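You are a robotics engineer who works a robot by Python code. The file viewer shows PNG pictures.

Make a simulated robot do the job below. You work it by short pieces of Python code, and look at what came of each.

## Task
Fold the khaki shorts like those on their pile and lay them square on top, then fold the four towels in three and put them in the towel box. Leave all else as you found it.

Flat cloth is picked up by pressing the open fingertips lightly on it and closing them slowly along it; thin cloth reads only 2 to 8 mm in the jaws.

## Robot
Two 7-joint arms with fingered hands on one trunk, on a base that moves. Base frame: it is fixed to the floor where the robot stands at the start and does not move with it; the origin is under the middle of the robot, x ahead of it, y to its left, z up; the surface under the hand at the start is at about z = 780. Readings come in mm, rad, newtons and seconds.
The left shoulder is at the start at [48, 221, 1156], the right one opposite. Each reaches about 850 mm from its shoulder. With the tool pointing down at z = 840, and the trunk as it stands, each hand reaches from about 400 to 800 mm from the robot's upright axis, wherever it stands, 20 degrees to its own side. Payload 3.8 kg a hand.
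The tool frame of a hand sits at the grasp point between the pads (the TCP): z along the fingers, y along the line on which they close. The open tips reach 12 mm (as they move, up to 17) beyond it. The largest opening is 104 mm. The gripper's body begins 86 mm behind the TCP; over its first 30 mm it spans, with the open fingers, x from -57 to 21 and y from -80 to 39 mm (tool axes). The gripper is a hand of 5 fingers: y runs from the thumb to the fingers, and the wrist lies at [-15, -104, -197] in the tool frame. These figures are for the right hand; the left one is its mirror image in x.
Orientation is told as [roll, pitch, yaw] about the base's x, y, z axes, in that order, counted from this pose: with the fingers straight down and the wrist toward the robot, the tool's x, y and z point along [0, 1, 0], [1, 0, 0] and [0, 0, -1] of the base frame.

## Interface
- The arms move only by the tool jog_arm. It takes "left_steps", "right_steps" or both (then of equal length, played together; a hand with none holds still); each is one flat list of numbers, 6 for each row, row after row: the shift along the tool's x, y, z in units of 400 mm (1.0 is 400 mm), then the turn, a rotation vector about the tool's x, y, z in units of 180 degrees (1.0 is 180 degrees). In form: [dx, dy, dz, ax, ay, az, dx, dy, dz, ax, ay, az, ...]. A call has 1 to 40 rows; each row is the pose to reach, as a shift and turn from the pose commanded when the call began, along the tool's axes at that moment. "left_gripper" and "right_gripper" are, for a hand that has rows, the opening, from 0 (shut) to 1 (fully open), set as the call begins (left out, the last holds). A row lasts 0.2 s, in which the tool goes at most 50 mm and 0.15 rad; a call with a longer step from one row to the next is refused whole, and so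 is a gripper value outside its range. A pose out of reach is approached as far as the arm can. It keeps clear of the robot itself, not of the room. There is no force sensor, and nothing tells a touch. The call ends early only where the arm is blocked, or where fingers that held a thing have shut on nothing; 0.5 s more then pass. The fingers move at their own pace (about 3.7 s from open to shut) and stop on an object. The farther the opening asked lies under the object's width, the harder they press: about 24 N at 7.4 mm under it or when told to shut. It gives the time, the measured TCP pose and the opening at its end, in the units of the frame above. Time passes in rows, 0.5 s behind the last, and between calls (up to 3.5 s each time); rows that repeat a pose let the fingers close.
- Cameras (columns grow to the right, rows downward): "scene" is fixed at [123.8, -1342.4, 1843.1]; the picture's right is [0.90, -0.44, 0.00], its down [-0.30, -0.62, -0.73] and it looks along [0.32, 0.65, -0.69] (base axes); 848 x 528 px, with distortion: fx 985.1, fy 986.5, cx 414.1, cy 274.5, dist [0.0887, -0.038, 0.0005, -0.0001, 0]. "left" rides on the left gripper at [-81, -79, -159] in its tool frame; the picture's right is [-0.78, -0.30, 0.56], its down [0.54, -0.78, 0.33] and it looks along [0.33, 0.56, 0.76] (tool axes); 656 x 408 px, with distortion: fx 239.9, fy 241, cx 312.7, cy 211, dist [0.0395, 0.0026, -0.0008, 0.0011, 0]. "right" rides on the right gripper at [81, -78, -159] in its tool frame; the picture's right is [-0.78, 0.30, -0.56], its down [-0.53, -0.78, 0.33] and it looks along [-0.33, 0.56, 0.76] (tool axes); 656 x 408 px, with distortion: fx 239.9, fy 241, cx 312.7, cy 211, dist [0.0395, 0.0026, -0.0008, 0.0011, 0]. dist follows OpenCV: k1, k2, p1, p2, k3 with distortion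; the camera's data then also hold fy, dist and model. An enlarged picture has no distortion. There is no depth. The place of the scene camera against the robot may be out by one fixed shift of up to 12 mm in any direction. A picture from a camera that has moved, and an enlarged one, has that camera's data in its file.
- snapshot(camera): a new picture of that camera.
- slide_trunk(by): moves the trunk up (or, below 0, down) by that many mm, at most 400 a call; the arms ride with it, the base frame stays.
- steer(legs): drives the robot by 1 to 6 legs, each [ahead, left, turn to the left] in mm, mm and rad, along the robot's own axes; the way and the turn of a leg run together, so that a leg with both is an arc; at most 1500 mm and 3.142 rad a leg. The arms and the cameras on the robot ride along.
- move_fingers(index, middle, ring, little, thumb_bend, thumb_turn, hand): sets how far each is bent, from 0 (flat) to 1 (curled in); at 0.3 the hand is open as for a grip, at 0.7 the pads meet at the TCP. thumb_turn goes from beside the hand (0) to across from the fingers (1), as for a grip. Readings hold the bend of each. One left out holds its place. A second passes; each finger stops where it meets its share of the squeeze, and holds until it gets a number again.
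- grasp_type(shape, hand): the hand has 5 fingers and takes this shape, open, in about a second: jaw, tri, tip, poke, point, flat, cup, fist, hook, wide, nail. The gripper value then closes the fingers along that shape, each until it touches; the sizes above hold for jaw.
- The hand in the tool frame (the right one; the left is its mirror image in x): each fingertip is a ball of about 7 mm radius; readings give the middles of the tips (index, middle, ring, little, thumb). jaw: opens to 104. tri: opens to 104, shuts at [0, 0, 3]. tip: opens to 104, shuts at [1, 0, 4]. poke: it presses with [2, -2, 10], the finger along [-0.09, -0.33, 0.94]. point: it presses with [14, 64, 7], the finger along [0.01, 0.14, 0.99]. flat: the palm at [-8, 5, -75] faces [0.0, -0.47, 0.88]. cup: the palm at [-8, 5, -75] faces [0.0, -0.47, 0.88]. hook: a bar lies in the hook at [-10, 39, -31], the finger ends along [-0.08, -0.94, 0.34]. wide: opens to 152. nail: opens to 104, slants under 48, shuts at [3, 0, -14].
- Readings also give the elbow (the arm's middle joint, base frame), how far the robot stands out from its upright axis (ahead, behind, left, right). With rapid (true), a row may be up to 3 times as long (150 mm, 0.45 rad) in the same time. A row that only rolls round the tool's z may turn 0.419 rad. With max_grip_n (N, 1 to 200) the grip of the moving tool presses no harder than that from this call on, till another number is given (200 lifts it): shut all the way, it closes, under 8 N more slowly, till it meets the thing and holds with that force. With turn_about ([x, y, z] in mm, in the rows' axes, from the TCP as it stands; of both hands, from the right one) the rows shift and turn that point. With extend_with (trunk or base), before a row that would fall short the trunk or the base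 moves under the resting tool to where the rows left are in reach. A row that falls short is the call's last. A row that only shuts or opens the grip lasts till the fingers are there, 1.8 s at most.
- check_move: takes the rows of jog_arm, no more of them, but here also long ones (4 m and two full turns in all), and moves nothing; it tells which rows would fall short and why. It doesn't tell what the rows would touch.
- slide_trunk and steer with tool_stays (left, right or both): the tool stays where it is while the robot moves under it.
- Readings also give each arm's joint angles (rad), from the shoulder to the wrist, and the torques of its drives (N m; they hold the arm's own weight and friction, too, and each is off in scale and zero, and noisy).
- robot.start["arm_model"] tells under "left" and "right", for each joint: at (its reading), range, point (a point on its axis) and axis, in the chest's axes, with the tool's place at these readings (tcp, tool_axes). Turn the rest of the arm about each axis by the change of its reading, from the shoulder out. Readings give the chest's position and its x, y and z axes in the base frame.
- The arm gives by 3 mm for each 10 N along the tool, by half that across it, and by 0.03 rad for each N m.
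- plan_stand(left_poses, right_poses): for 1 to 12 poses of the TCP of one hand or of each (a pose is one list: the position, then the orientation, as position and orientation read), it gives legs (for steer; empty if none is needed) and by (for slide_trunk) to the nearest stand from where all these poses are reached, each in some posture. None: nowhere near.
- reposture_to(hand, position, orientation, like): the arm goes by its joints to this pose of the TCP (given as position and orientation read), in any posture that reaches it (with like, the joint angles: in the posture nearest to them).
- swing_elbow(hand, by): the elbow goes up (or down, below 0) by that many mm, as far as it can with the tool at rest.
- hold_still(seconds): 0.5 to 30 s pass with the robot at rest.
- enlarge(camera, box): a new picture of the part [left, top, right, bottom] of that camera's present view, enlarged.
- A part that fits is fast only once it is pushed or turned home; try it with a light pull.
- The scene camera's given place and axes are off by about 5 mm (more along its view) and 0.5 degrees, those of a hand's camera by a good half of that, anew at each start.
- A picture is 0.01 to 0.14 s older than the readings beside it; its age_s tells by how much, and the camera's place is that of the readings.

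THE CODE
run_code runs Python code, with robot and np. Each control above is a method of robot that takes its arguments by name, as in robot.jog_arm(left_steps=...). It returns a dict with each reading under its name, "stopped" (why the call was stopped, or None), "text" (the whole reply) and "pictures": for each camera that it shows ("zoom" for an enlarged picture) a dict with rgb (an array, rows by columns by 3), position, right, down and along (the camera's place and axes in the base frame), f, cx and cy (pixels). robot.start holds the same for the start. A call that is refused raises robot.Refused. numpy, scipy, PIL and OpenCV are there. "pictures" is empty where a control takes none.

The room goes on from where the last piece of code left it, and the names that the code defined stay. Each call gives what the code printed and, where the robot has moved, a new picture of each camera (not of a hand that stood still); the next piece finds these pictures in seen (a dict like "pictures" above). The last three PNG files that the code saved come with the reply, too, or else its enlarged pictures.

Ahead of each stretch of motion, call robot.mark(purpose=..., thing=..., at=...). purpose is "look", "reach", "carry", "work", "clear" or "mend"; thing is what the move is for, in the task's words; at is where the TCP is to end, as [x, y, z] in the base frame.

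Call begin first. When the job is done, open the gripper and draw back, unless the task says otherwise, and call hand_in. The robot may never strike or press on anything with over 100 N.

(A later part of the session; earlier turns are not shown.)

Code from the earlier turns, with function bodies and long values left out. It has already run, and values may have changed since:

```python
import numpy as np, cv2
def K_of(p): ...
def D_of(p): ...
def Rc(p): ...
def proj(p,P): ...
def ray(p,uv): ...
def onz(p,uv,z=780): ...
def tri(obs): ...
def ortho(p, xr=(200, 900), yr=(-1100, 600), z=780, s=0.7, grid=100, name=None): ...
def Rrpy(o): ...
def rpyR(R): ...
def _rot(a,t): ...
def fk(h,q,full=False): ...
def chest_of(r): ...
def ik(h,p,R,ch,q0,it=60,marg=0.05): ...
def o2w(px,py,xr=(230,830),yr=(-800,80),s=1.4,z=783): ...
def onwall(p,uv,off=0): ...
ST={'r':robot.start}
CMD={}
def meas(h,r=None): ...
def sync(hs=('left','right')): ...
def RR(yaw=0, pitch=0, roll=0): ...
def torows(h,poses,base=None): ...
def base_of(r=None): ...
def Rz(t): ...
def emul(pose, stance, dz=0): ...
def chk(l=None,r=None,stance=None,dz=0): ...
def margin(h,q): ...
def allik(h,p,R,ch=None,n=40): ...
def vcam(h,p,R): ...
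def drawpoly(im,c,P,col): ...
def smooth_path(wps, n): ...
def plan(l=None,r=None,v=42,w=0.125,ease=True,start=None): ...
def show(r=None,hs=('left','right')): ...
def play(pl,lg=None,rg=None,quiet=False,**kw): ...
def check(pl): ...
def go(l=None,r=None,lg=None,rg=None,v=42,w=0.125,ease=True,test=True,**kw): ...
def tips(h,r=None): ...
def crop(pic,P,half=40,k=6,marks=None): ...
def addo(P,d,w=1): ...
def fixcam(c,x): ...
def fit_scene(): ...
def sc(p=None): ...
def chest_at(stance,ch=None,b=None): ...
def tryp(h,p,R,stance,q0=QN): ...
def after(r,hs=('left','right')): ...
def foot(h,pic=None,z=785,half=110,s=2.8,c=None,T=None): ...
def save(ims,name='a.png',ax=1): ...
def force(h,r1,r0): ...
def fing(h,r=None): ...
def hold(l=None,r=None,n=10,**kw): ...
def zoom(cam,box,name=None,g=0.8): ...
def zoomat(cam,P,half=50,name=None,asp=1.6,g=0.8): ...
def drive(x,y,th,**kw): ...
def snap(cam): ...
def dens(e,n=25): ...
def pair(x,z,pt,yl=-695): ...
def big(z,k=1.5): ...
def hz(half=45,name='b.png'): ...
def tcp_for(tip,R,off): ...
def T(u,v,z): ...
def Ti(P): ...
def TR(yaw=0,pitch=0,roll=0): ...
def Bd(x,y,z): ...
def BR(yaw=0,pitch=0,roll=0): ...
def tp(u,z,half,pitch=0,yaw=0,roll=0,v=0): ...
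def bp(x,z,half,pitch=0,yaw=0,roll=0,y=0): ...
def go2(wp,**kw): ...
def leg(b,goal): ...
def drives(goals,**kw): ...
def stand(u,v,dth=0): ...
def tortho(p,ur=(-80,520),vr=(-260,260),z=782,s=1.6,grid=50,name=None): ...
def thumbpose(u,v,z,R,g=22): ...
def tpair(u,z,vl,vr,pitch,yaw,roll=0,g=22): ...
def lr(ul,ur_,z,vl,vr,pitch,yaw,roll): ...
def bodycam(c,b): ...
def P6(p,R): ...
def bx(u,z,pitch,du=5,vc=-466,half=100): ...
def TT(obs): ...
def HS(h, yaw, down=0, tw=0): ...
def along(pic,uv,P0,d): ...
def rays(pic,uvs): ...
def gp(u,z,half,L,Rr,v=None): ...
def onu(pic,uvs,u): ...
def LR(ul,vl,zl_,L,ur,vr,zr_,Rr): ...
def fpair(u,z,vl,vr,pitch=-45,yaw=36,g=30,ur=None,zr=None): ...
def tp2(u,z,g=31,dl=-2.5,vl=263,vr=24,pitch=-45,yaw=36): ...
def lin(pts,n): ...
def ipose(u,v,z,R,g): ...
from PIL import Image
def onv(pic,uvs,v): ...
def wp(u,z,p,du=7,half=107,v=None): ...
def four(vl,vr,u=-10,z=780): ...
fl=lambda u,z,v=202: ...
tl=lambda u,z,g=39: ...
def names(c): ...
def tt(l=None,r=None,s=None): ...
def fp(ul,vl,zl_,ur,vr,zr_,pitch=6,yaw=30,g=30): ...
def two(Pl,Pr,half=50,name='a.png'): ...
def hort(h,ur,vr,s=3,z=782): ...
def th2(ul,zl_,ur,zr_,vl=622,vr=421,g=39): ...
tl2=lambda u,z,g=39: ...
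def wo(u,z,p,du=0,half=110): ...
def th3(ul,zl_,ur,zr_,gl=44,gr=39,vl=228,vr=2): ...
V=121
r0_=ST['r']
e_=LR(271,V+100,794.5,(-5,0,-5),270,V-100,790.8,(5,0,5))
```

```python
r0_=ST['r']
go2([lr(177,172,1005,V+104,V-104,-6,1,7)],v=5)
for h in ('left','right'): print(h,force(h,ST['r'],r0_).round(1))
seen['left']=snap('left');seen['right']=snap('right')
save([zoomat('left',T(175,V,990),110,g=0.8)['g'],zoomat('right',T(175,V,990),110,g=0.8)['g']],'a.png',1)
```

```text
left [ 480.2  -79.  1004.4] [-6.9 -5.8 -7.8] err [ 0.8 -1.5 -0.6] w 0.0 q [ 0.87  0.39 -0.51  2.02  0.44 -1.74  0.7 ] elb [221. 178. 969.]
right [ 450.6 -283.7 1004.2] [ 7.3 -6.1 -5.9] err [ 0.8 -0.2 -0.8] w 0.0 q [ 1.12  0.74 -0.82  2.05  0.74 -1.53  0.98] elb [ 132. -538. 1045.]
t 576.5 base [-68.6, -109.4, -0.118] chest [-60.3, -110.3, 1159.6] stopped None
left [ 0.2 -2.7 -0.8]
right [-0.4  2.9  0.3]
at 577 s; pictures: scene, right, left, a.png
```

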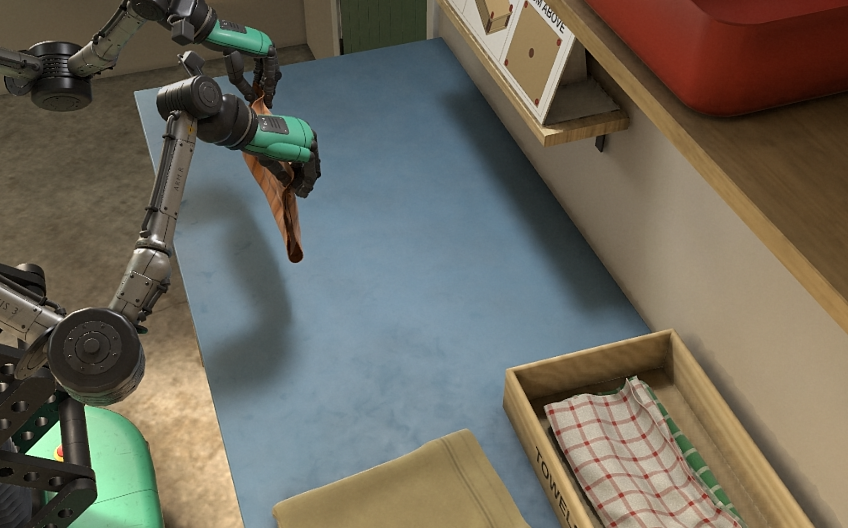

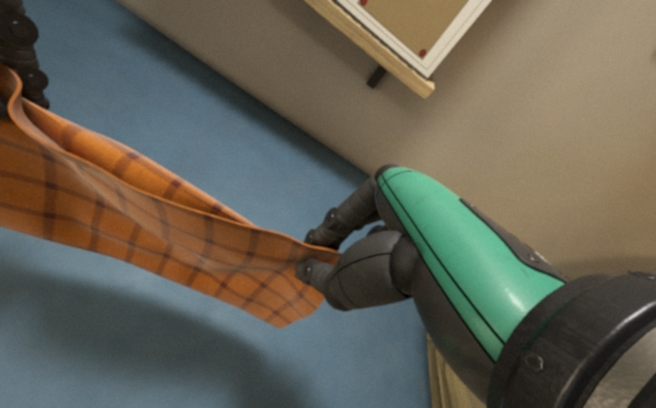

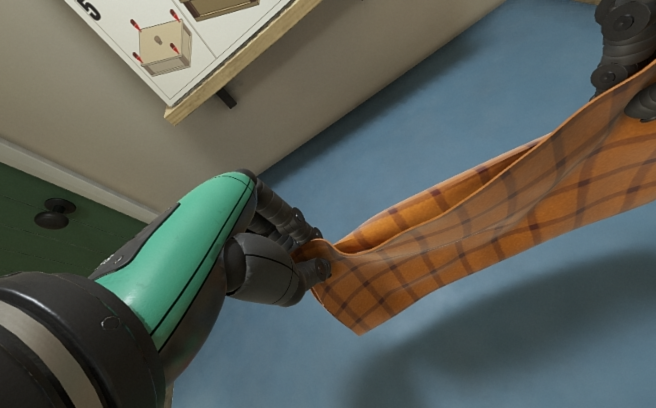

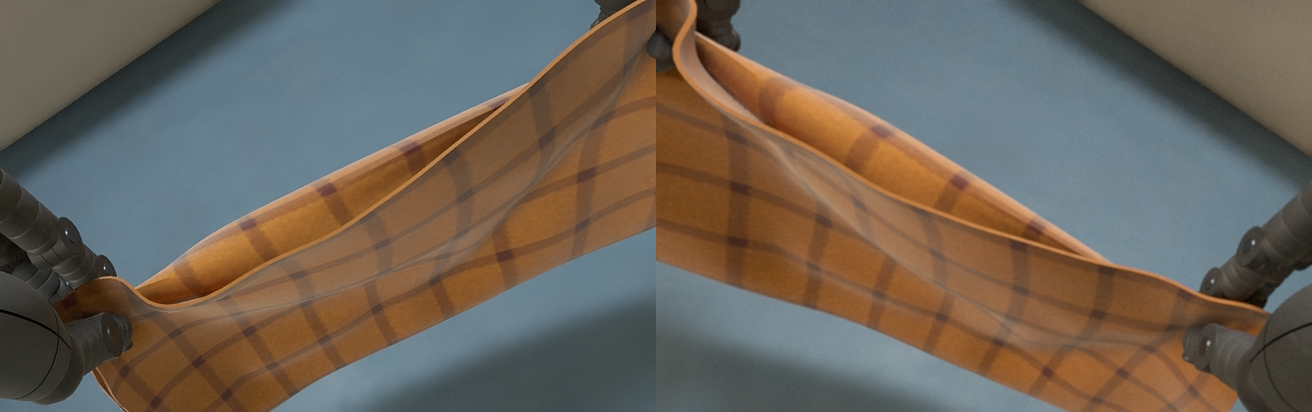

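```python
drives([stand(-208,-245,-9)]); sync()
print(Ti(CMD['left'][0]),Ti(CMD['right'][0]))
def bo(u,z,pitch,du=5,vc=-466,half=104): return lr(u+du/2,u-du/2,z,vc+half,vc-half,pitch,1,7)
ws=[bo(348,1002,-8),bo(374,962,-10),bo(412,935,-12),bo(458,902,-14),bo(496,874,-16),bo(520,858,-16),bo(538,847,-15),bo(544,848,-16)]
pl=plan([w_[0] for w_ in ws],[w_[1] for w_ in ws],26,0.125,True)
print(robot.check_move(**{h+'_steps':torows(h,ps) for h,ps in pl.items()})['text'][:400])
```

```text
asked [ 4.14540e+01 -4.98649e+02 -2.76000e-01] got [36.3, -496.5, -0.282] None t 580.0
[[ 337.33584718 -239.54316147 1004.1       ]] [[ 299.30342756 -443.38024116 1003.8       ]]
every row is in reach
left fingertips at the last pose, as now bent (base frame): [[782.0, -712.0, 845.0], [781.0, -691.0, 843.0], [781.0, -677.0, 844.0], [782.0, -660.0, 855.0], [768.0, -704.0, 843.0]]
right fingertips at the last pose, as now bent (base frame): [[751.0, -903.0, 846.0], [749.0, -916.0, 844.0], [746.0, -936.0, 846.0], [743.0, -953.0, 856.0], [739.0, -906.0, 843.0]]
at 580 s; pictures: scene, right, left
```

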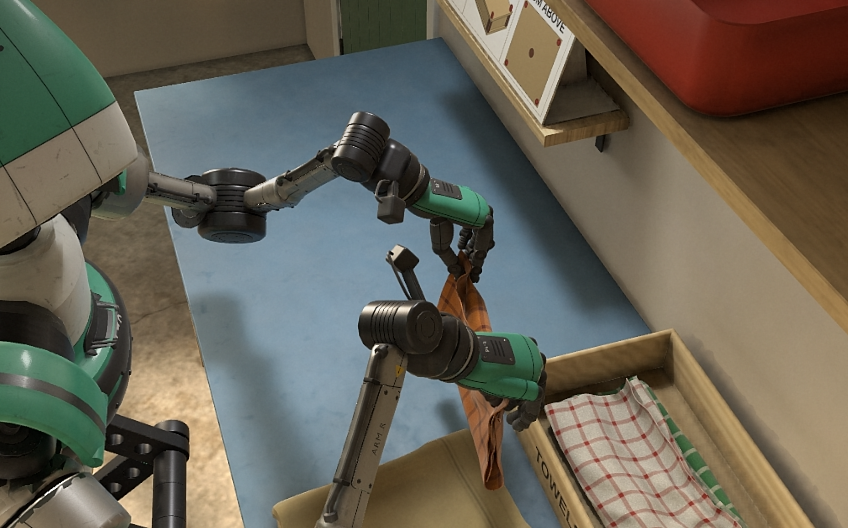

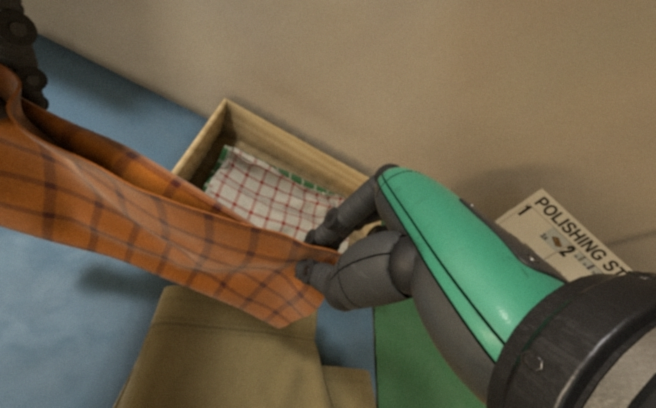

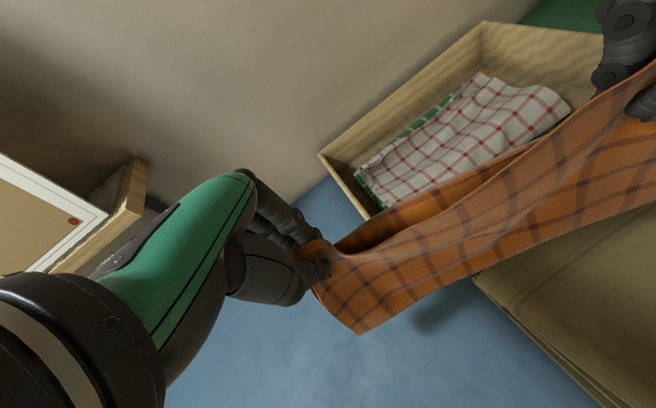

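```python
go2(ws[:6],v=26)
a_=sc(zoom('scene',[480,320,800,520],'a.png'))
```

```text
left [ 752.9 -701.5  858.9] [ -7.  -15.9  -7.9] err [-0.1 -0.2  0.9] w 0.0 q [ 1.2   0.02 -0.98  0.84  0.14 -0.92  1.04] elb [ 392. -391. 1027.]
right [ 723.6 -904.3  859. ] [  7.1 -16.   -5.7] err [0.2 3.  1. ] w 0.0 q [ 1.19  0.37 -0.78  0.76  0.97 -0.65 -0.03] elb [ 241. -878. 1035.]
t 583.4 base [36.3, -496.5, -0.282] chest [44.5, -502.7, 1159.9] stopped None
at 583 s; pictures: scene, right, left, a.png
```

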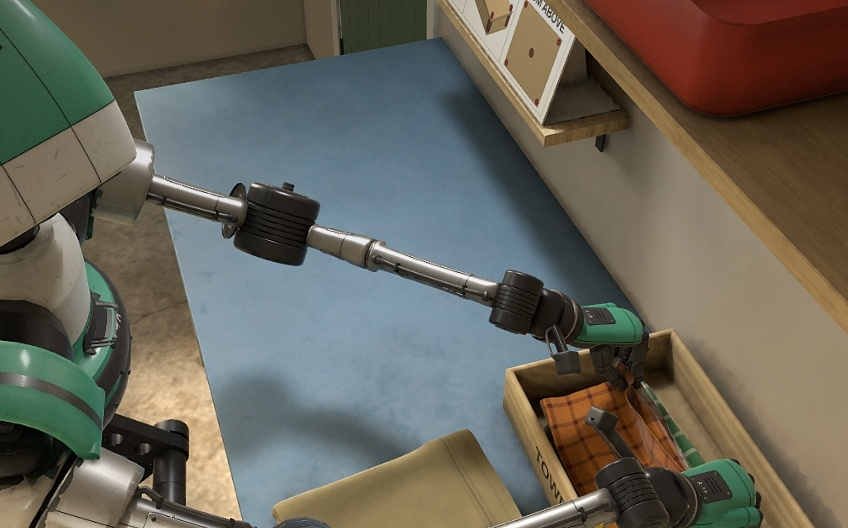

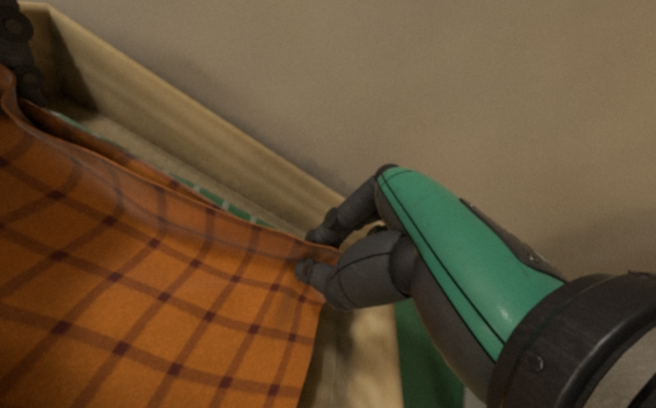

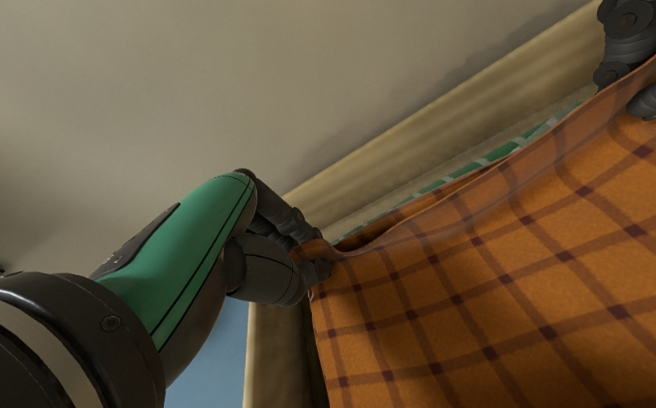

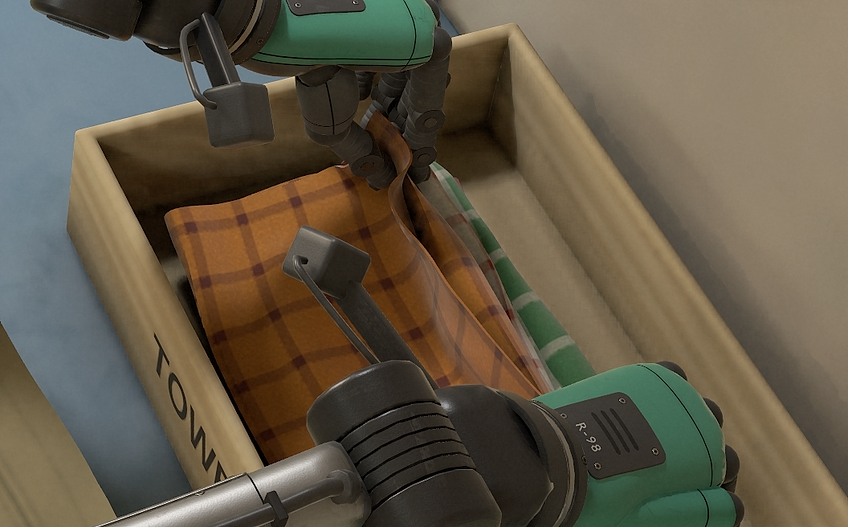

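```python
go2([bo(540,845,-15)],v=12)
robot.mark(purpose='clear',thing='orange towel',at=T(478,-466,948).tolist())
e_=bo(546,847,-16)
print(robot.check_move(left_steps=torows('left',[e_[0]]),right_steps=torows('right',[e_[1]]))['text'][:100])
hold(l=e_[0],r=e_[1],n=8,lg=0.4,rg=0.4)
go2([bo(546,884,-17),bx(478,948,-14,half=112)],v=26)
a_=sc(zoom('scene',[480,320,800,520],'a.png'))
seen['left']=snap('left');seen['right']=snap('right')
save([zoomat('left',T(490,-466,825),110,g=0.7)['g'],zoomat('right',T(490,-466,825),110,g=0.7)['g']],'b.png',1)
```

```text
left [ 771.9 -705.   846.4] [ -6.9 -15.3  -8.1] err [-0.9 -1.3  1.4] w 0.0 q [ 1.26 -0.08 -0.96  0.57  0.17 -0.78  1.  ] elb [ 389. -421. 1047.]
right [ 743.1 -907.3  846. ] [  7.  -15.2  -5.6] err [-0.1  2.3  1. ] w 0.0 q [ 1.32  0.18 -0.72  0.34  1.12 -0.58 -0.34] elb [ 279. -836. 1068.]
t 584.5 base [36.3, -496.5, -0.282] chest [44.4, -502.7, 1159.9] stopped None
right hand would fall short: row 1 (row 1: the arm is stretched; short by 4.0 mm and 0.017 rad; the 
!! None ['right hand out of reach, approached as far as the arm can: row 4 (row 4: the arm is stretched; short by 3.0 mm and 0.0 rad)']
left [ 779.2 -703.3  846.8] [ -6.9 -15.8  -7.8] err [ 0.4  1.1 -0.2] w 42.5 q [ 1.33 -0.07 -1.16  0.51  0.32 -0.74  1.06] elb [ 394. -424. 1060.]
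right [ 746.9 -908.2  846.8] [  7.  -15.8  -5.7] err [-2.3  2.1 -0.2] w 41.7 q [ 1.37  0.14 -0.69  0.23  1.17 -0.55 -0.44] elb [ 287. -826. 1080.]
t 585.9 base [36.3, -496.5, -0.282] chest [45.1, -502.6, 1159.0] stopped None
left [ 711.6 -687.2  948.2] [ -5.1 -13.9 -11.6] err [-0.6  1.2  0.2] w 42.5 q [ 1.36  0.24 -1.17  1.24  0.44 -1.18  1.07] elb [ 422. -336. 1068.]
right [ 678.2 -908.3  948.4] [  4.9 -13.9  -1.7] err [-2.5  1.9  0.4] w 42.1 q [ 1.2   0.58 -0.77  1.16  0.98 -0.92  0.1 ] elb [ 206. -928. 1049.]
t 587.7 base [36.2, -496.5, -0.282] chest [44.6, -502.7, 1159.8] stopped None
at 588 s; pictures: scene, right, left, a.png, b.png
```

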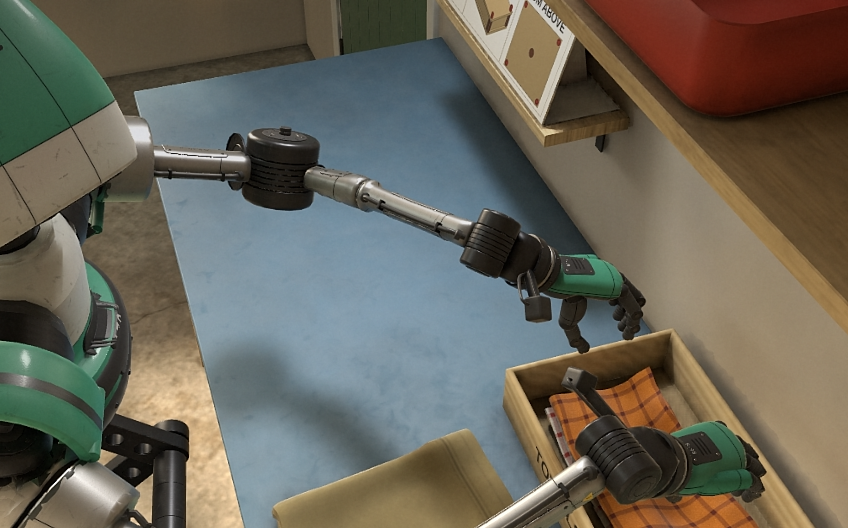

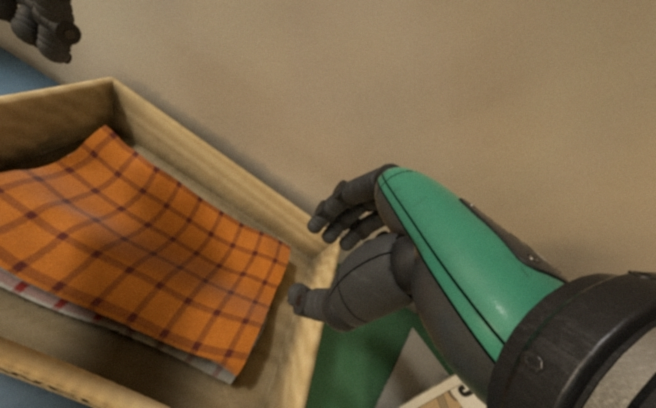

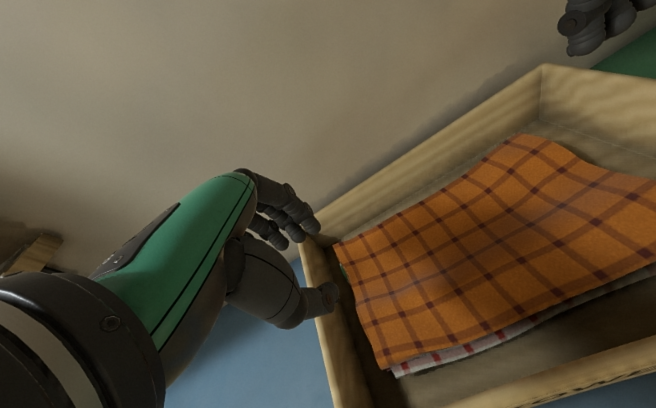

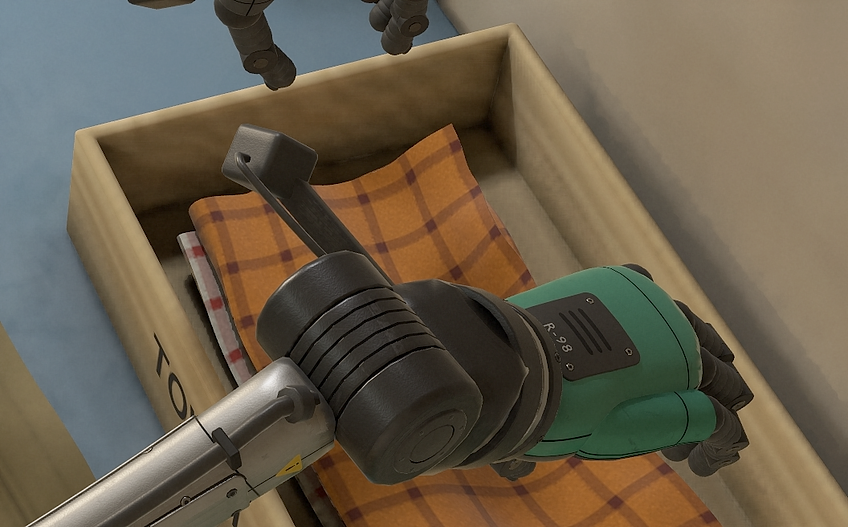

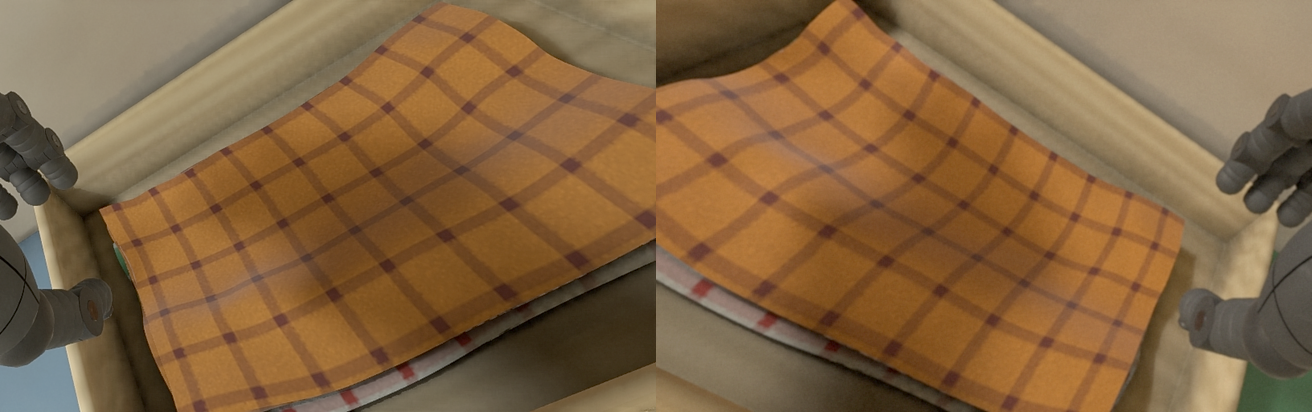

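```python
pL,pR=seen['left'],seen['right']
print('far-left',TT([(a_,(453,124)),(pR,(104,125)),(pL,(334,245))]))
print('far-right',TT([(pR,(289,247)),(pL,(527,133))]))
print('near-left',TT([(a_,(190,205)),(pL,(381,368))]))
print('near-right',onu(pR,[(234,375)],412).round())
```

```text
far-left ([558.5, -342.4, 850.3], [1.5, 4.0, 2.7])
far-right ([553.8, -585.7, 845.2], [0.2, 0.2])
near-left ([423.2, -330.9, 827.0], [1.8, 1.8])
near-right [[ 412. -593.  819.]]
at 588 s; pictures: none, as the robot has not moved
```

```python
robot.mark(purpose='clear',thing='towel box',at=Bd(500,0,1010).tolist())
go2([((Bd(640,20,990),BR(-8,-14,-3)),(Bd(630,-215,990),BR(10,-14,3))),((Bd(500,170,1010),BR(-8,-12,0)),(Bd(500,-190,1010),BR(8,-12,0)))],lg=1.0,rg=1.0)
seen['left']=snap('left');seen['right']=snap('right')
Image.fromarray(zoomat('right',T(200,-520,830),150,g=0.7)['g']).save('b.png')
drives([stand(-480,-200,0)]);sync();show()
a_=sc(zoom('scene',[240,300,800,528],'a.png'))
```

```text
left [ 563.8 -471.9 1010.5] [ -0.  -12.1 -24.1] err [0.  0.5 0.5] w 98.7 q [ 1.18  1.13 -0.93  2.29  0.83 -1.31  0.94] elb [ 345.  -95. 1097.]
right [ 461.5 -815.5 1011.1] [  0.  -12.   -7.9] err [-2.1  2.6  1.1] w 98.3 q [ 0.96  1.09 -0.68  2.3   0.81 -1.36  0.84] elb [   74. -1002.  1070.]
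t 590.5 base [36.2, -496.5, -0.282] chest [44.3, -502.5, 1160.3] stopped None
asked [-2.23304e+02 -4.21759e+02 -1.19000e-01] got [-224.5, -427.0, -0.11] None t 593.0
left [ 287.  -309.2 1010.4] [  0.  -12.1 -14.4] err [0. 0. 0.] w 98.7 q [ 1.18  1.13 -0.93  2.29  0.83 -1.31  0.94] elb [   7.   25. 1097.]
right [ 244.9 -665.  1011.1] [  0.  -12.    1.8] err [0. 0. 0.] w 98.3 q [ 0.96  1.09 -0.68  2.3   0.81 -1.36  0.84] elb [-106. -914. 1070.]
t 593.0 base [-224.5, -427.0, -0.11] chest [-219.4, -426.9, 1160.2] stopped None
at 593 s; pictures: scene, right, left, b.png, a.png
```

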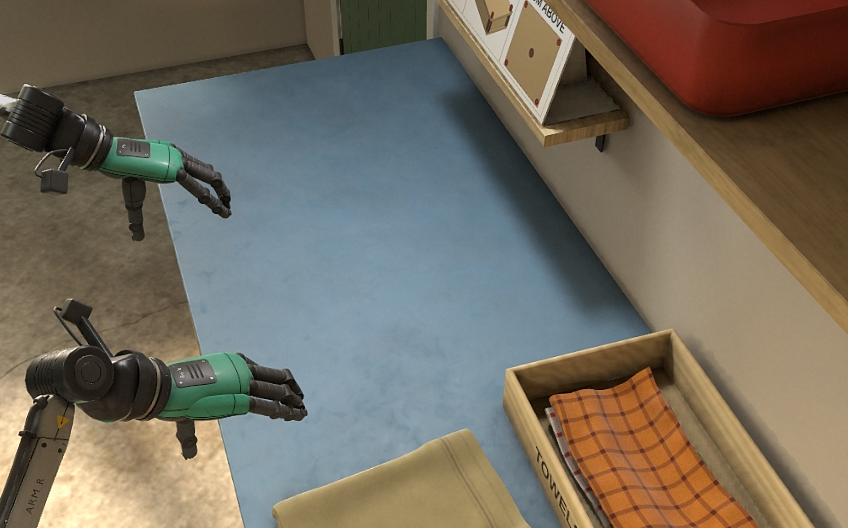

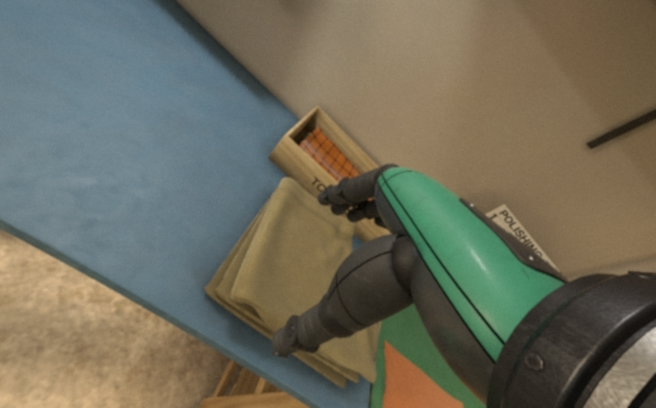

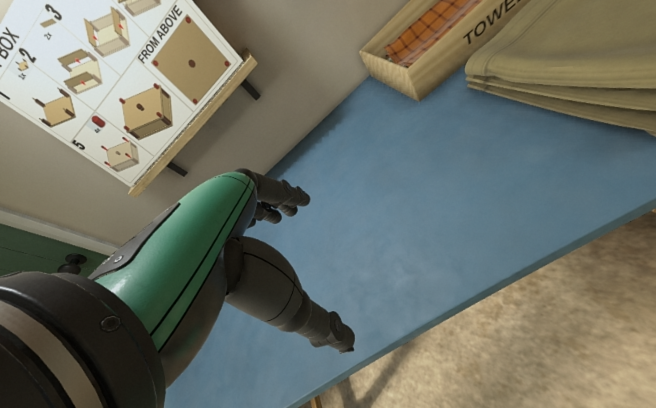

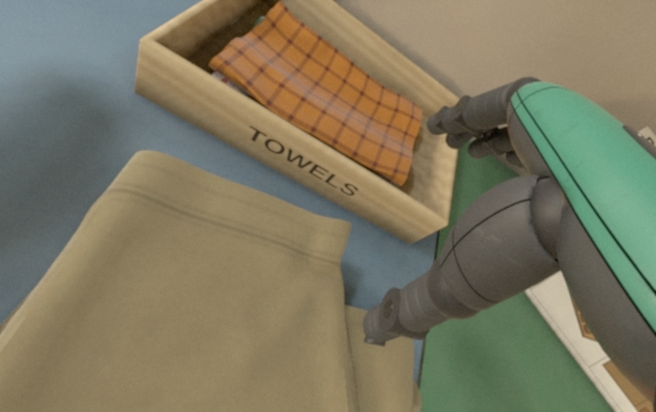

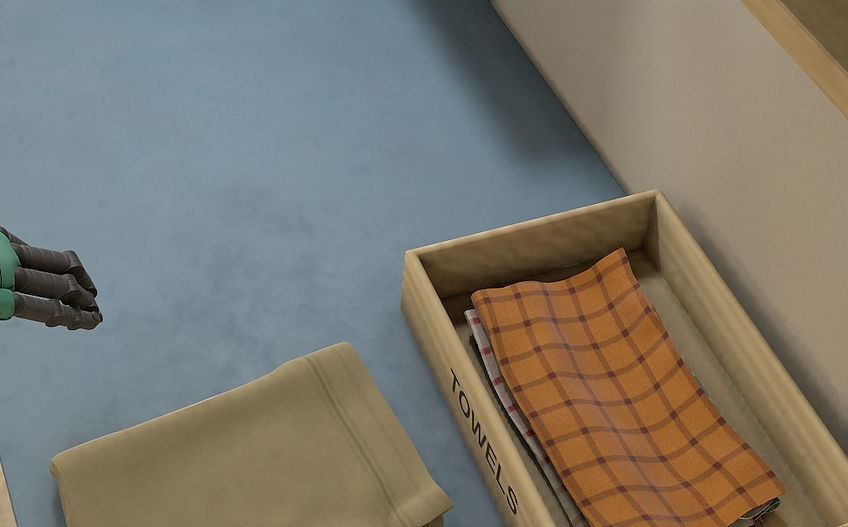

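```python
s0=robot.start['pictures']['scene']['rgb'];s1=snap('scene')['rgb']
save([s0,s1],'a.png',0)
seen['right']=snap('right')
Image.fromarray(zoomat('right',T(190,-520,830),110,g=0.7)['g']).resize((1312,824),Image.BICUBIC).save('b.png')
```

```text
at 593 s; pictures: a.png, b.png
```

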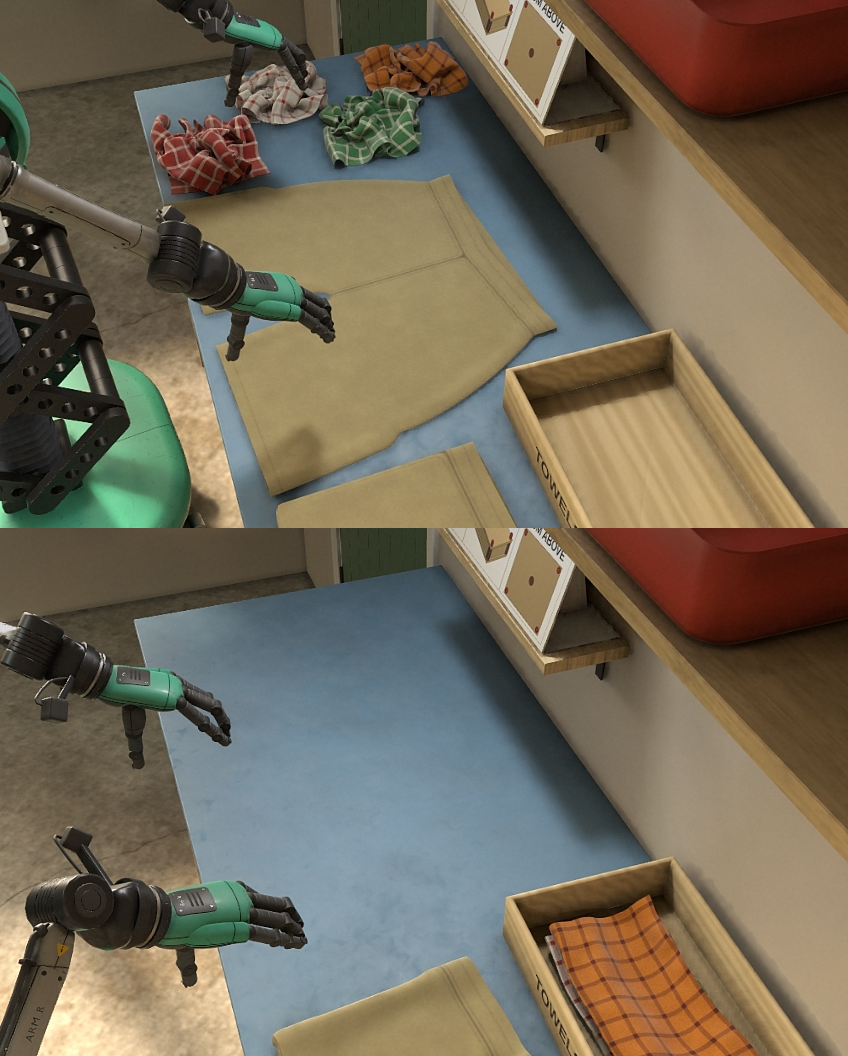

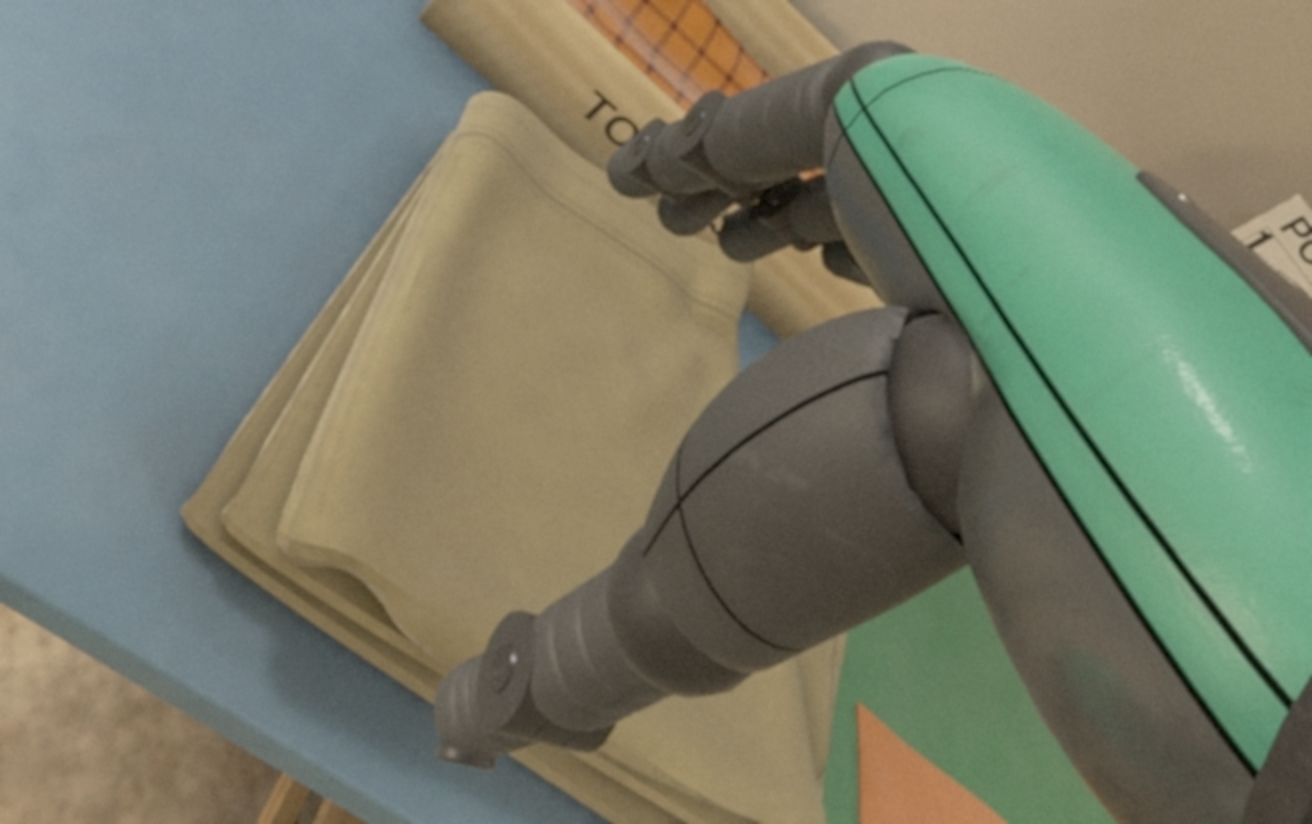

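Request:
hand_in()

```text
Handed in.
```

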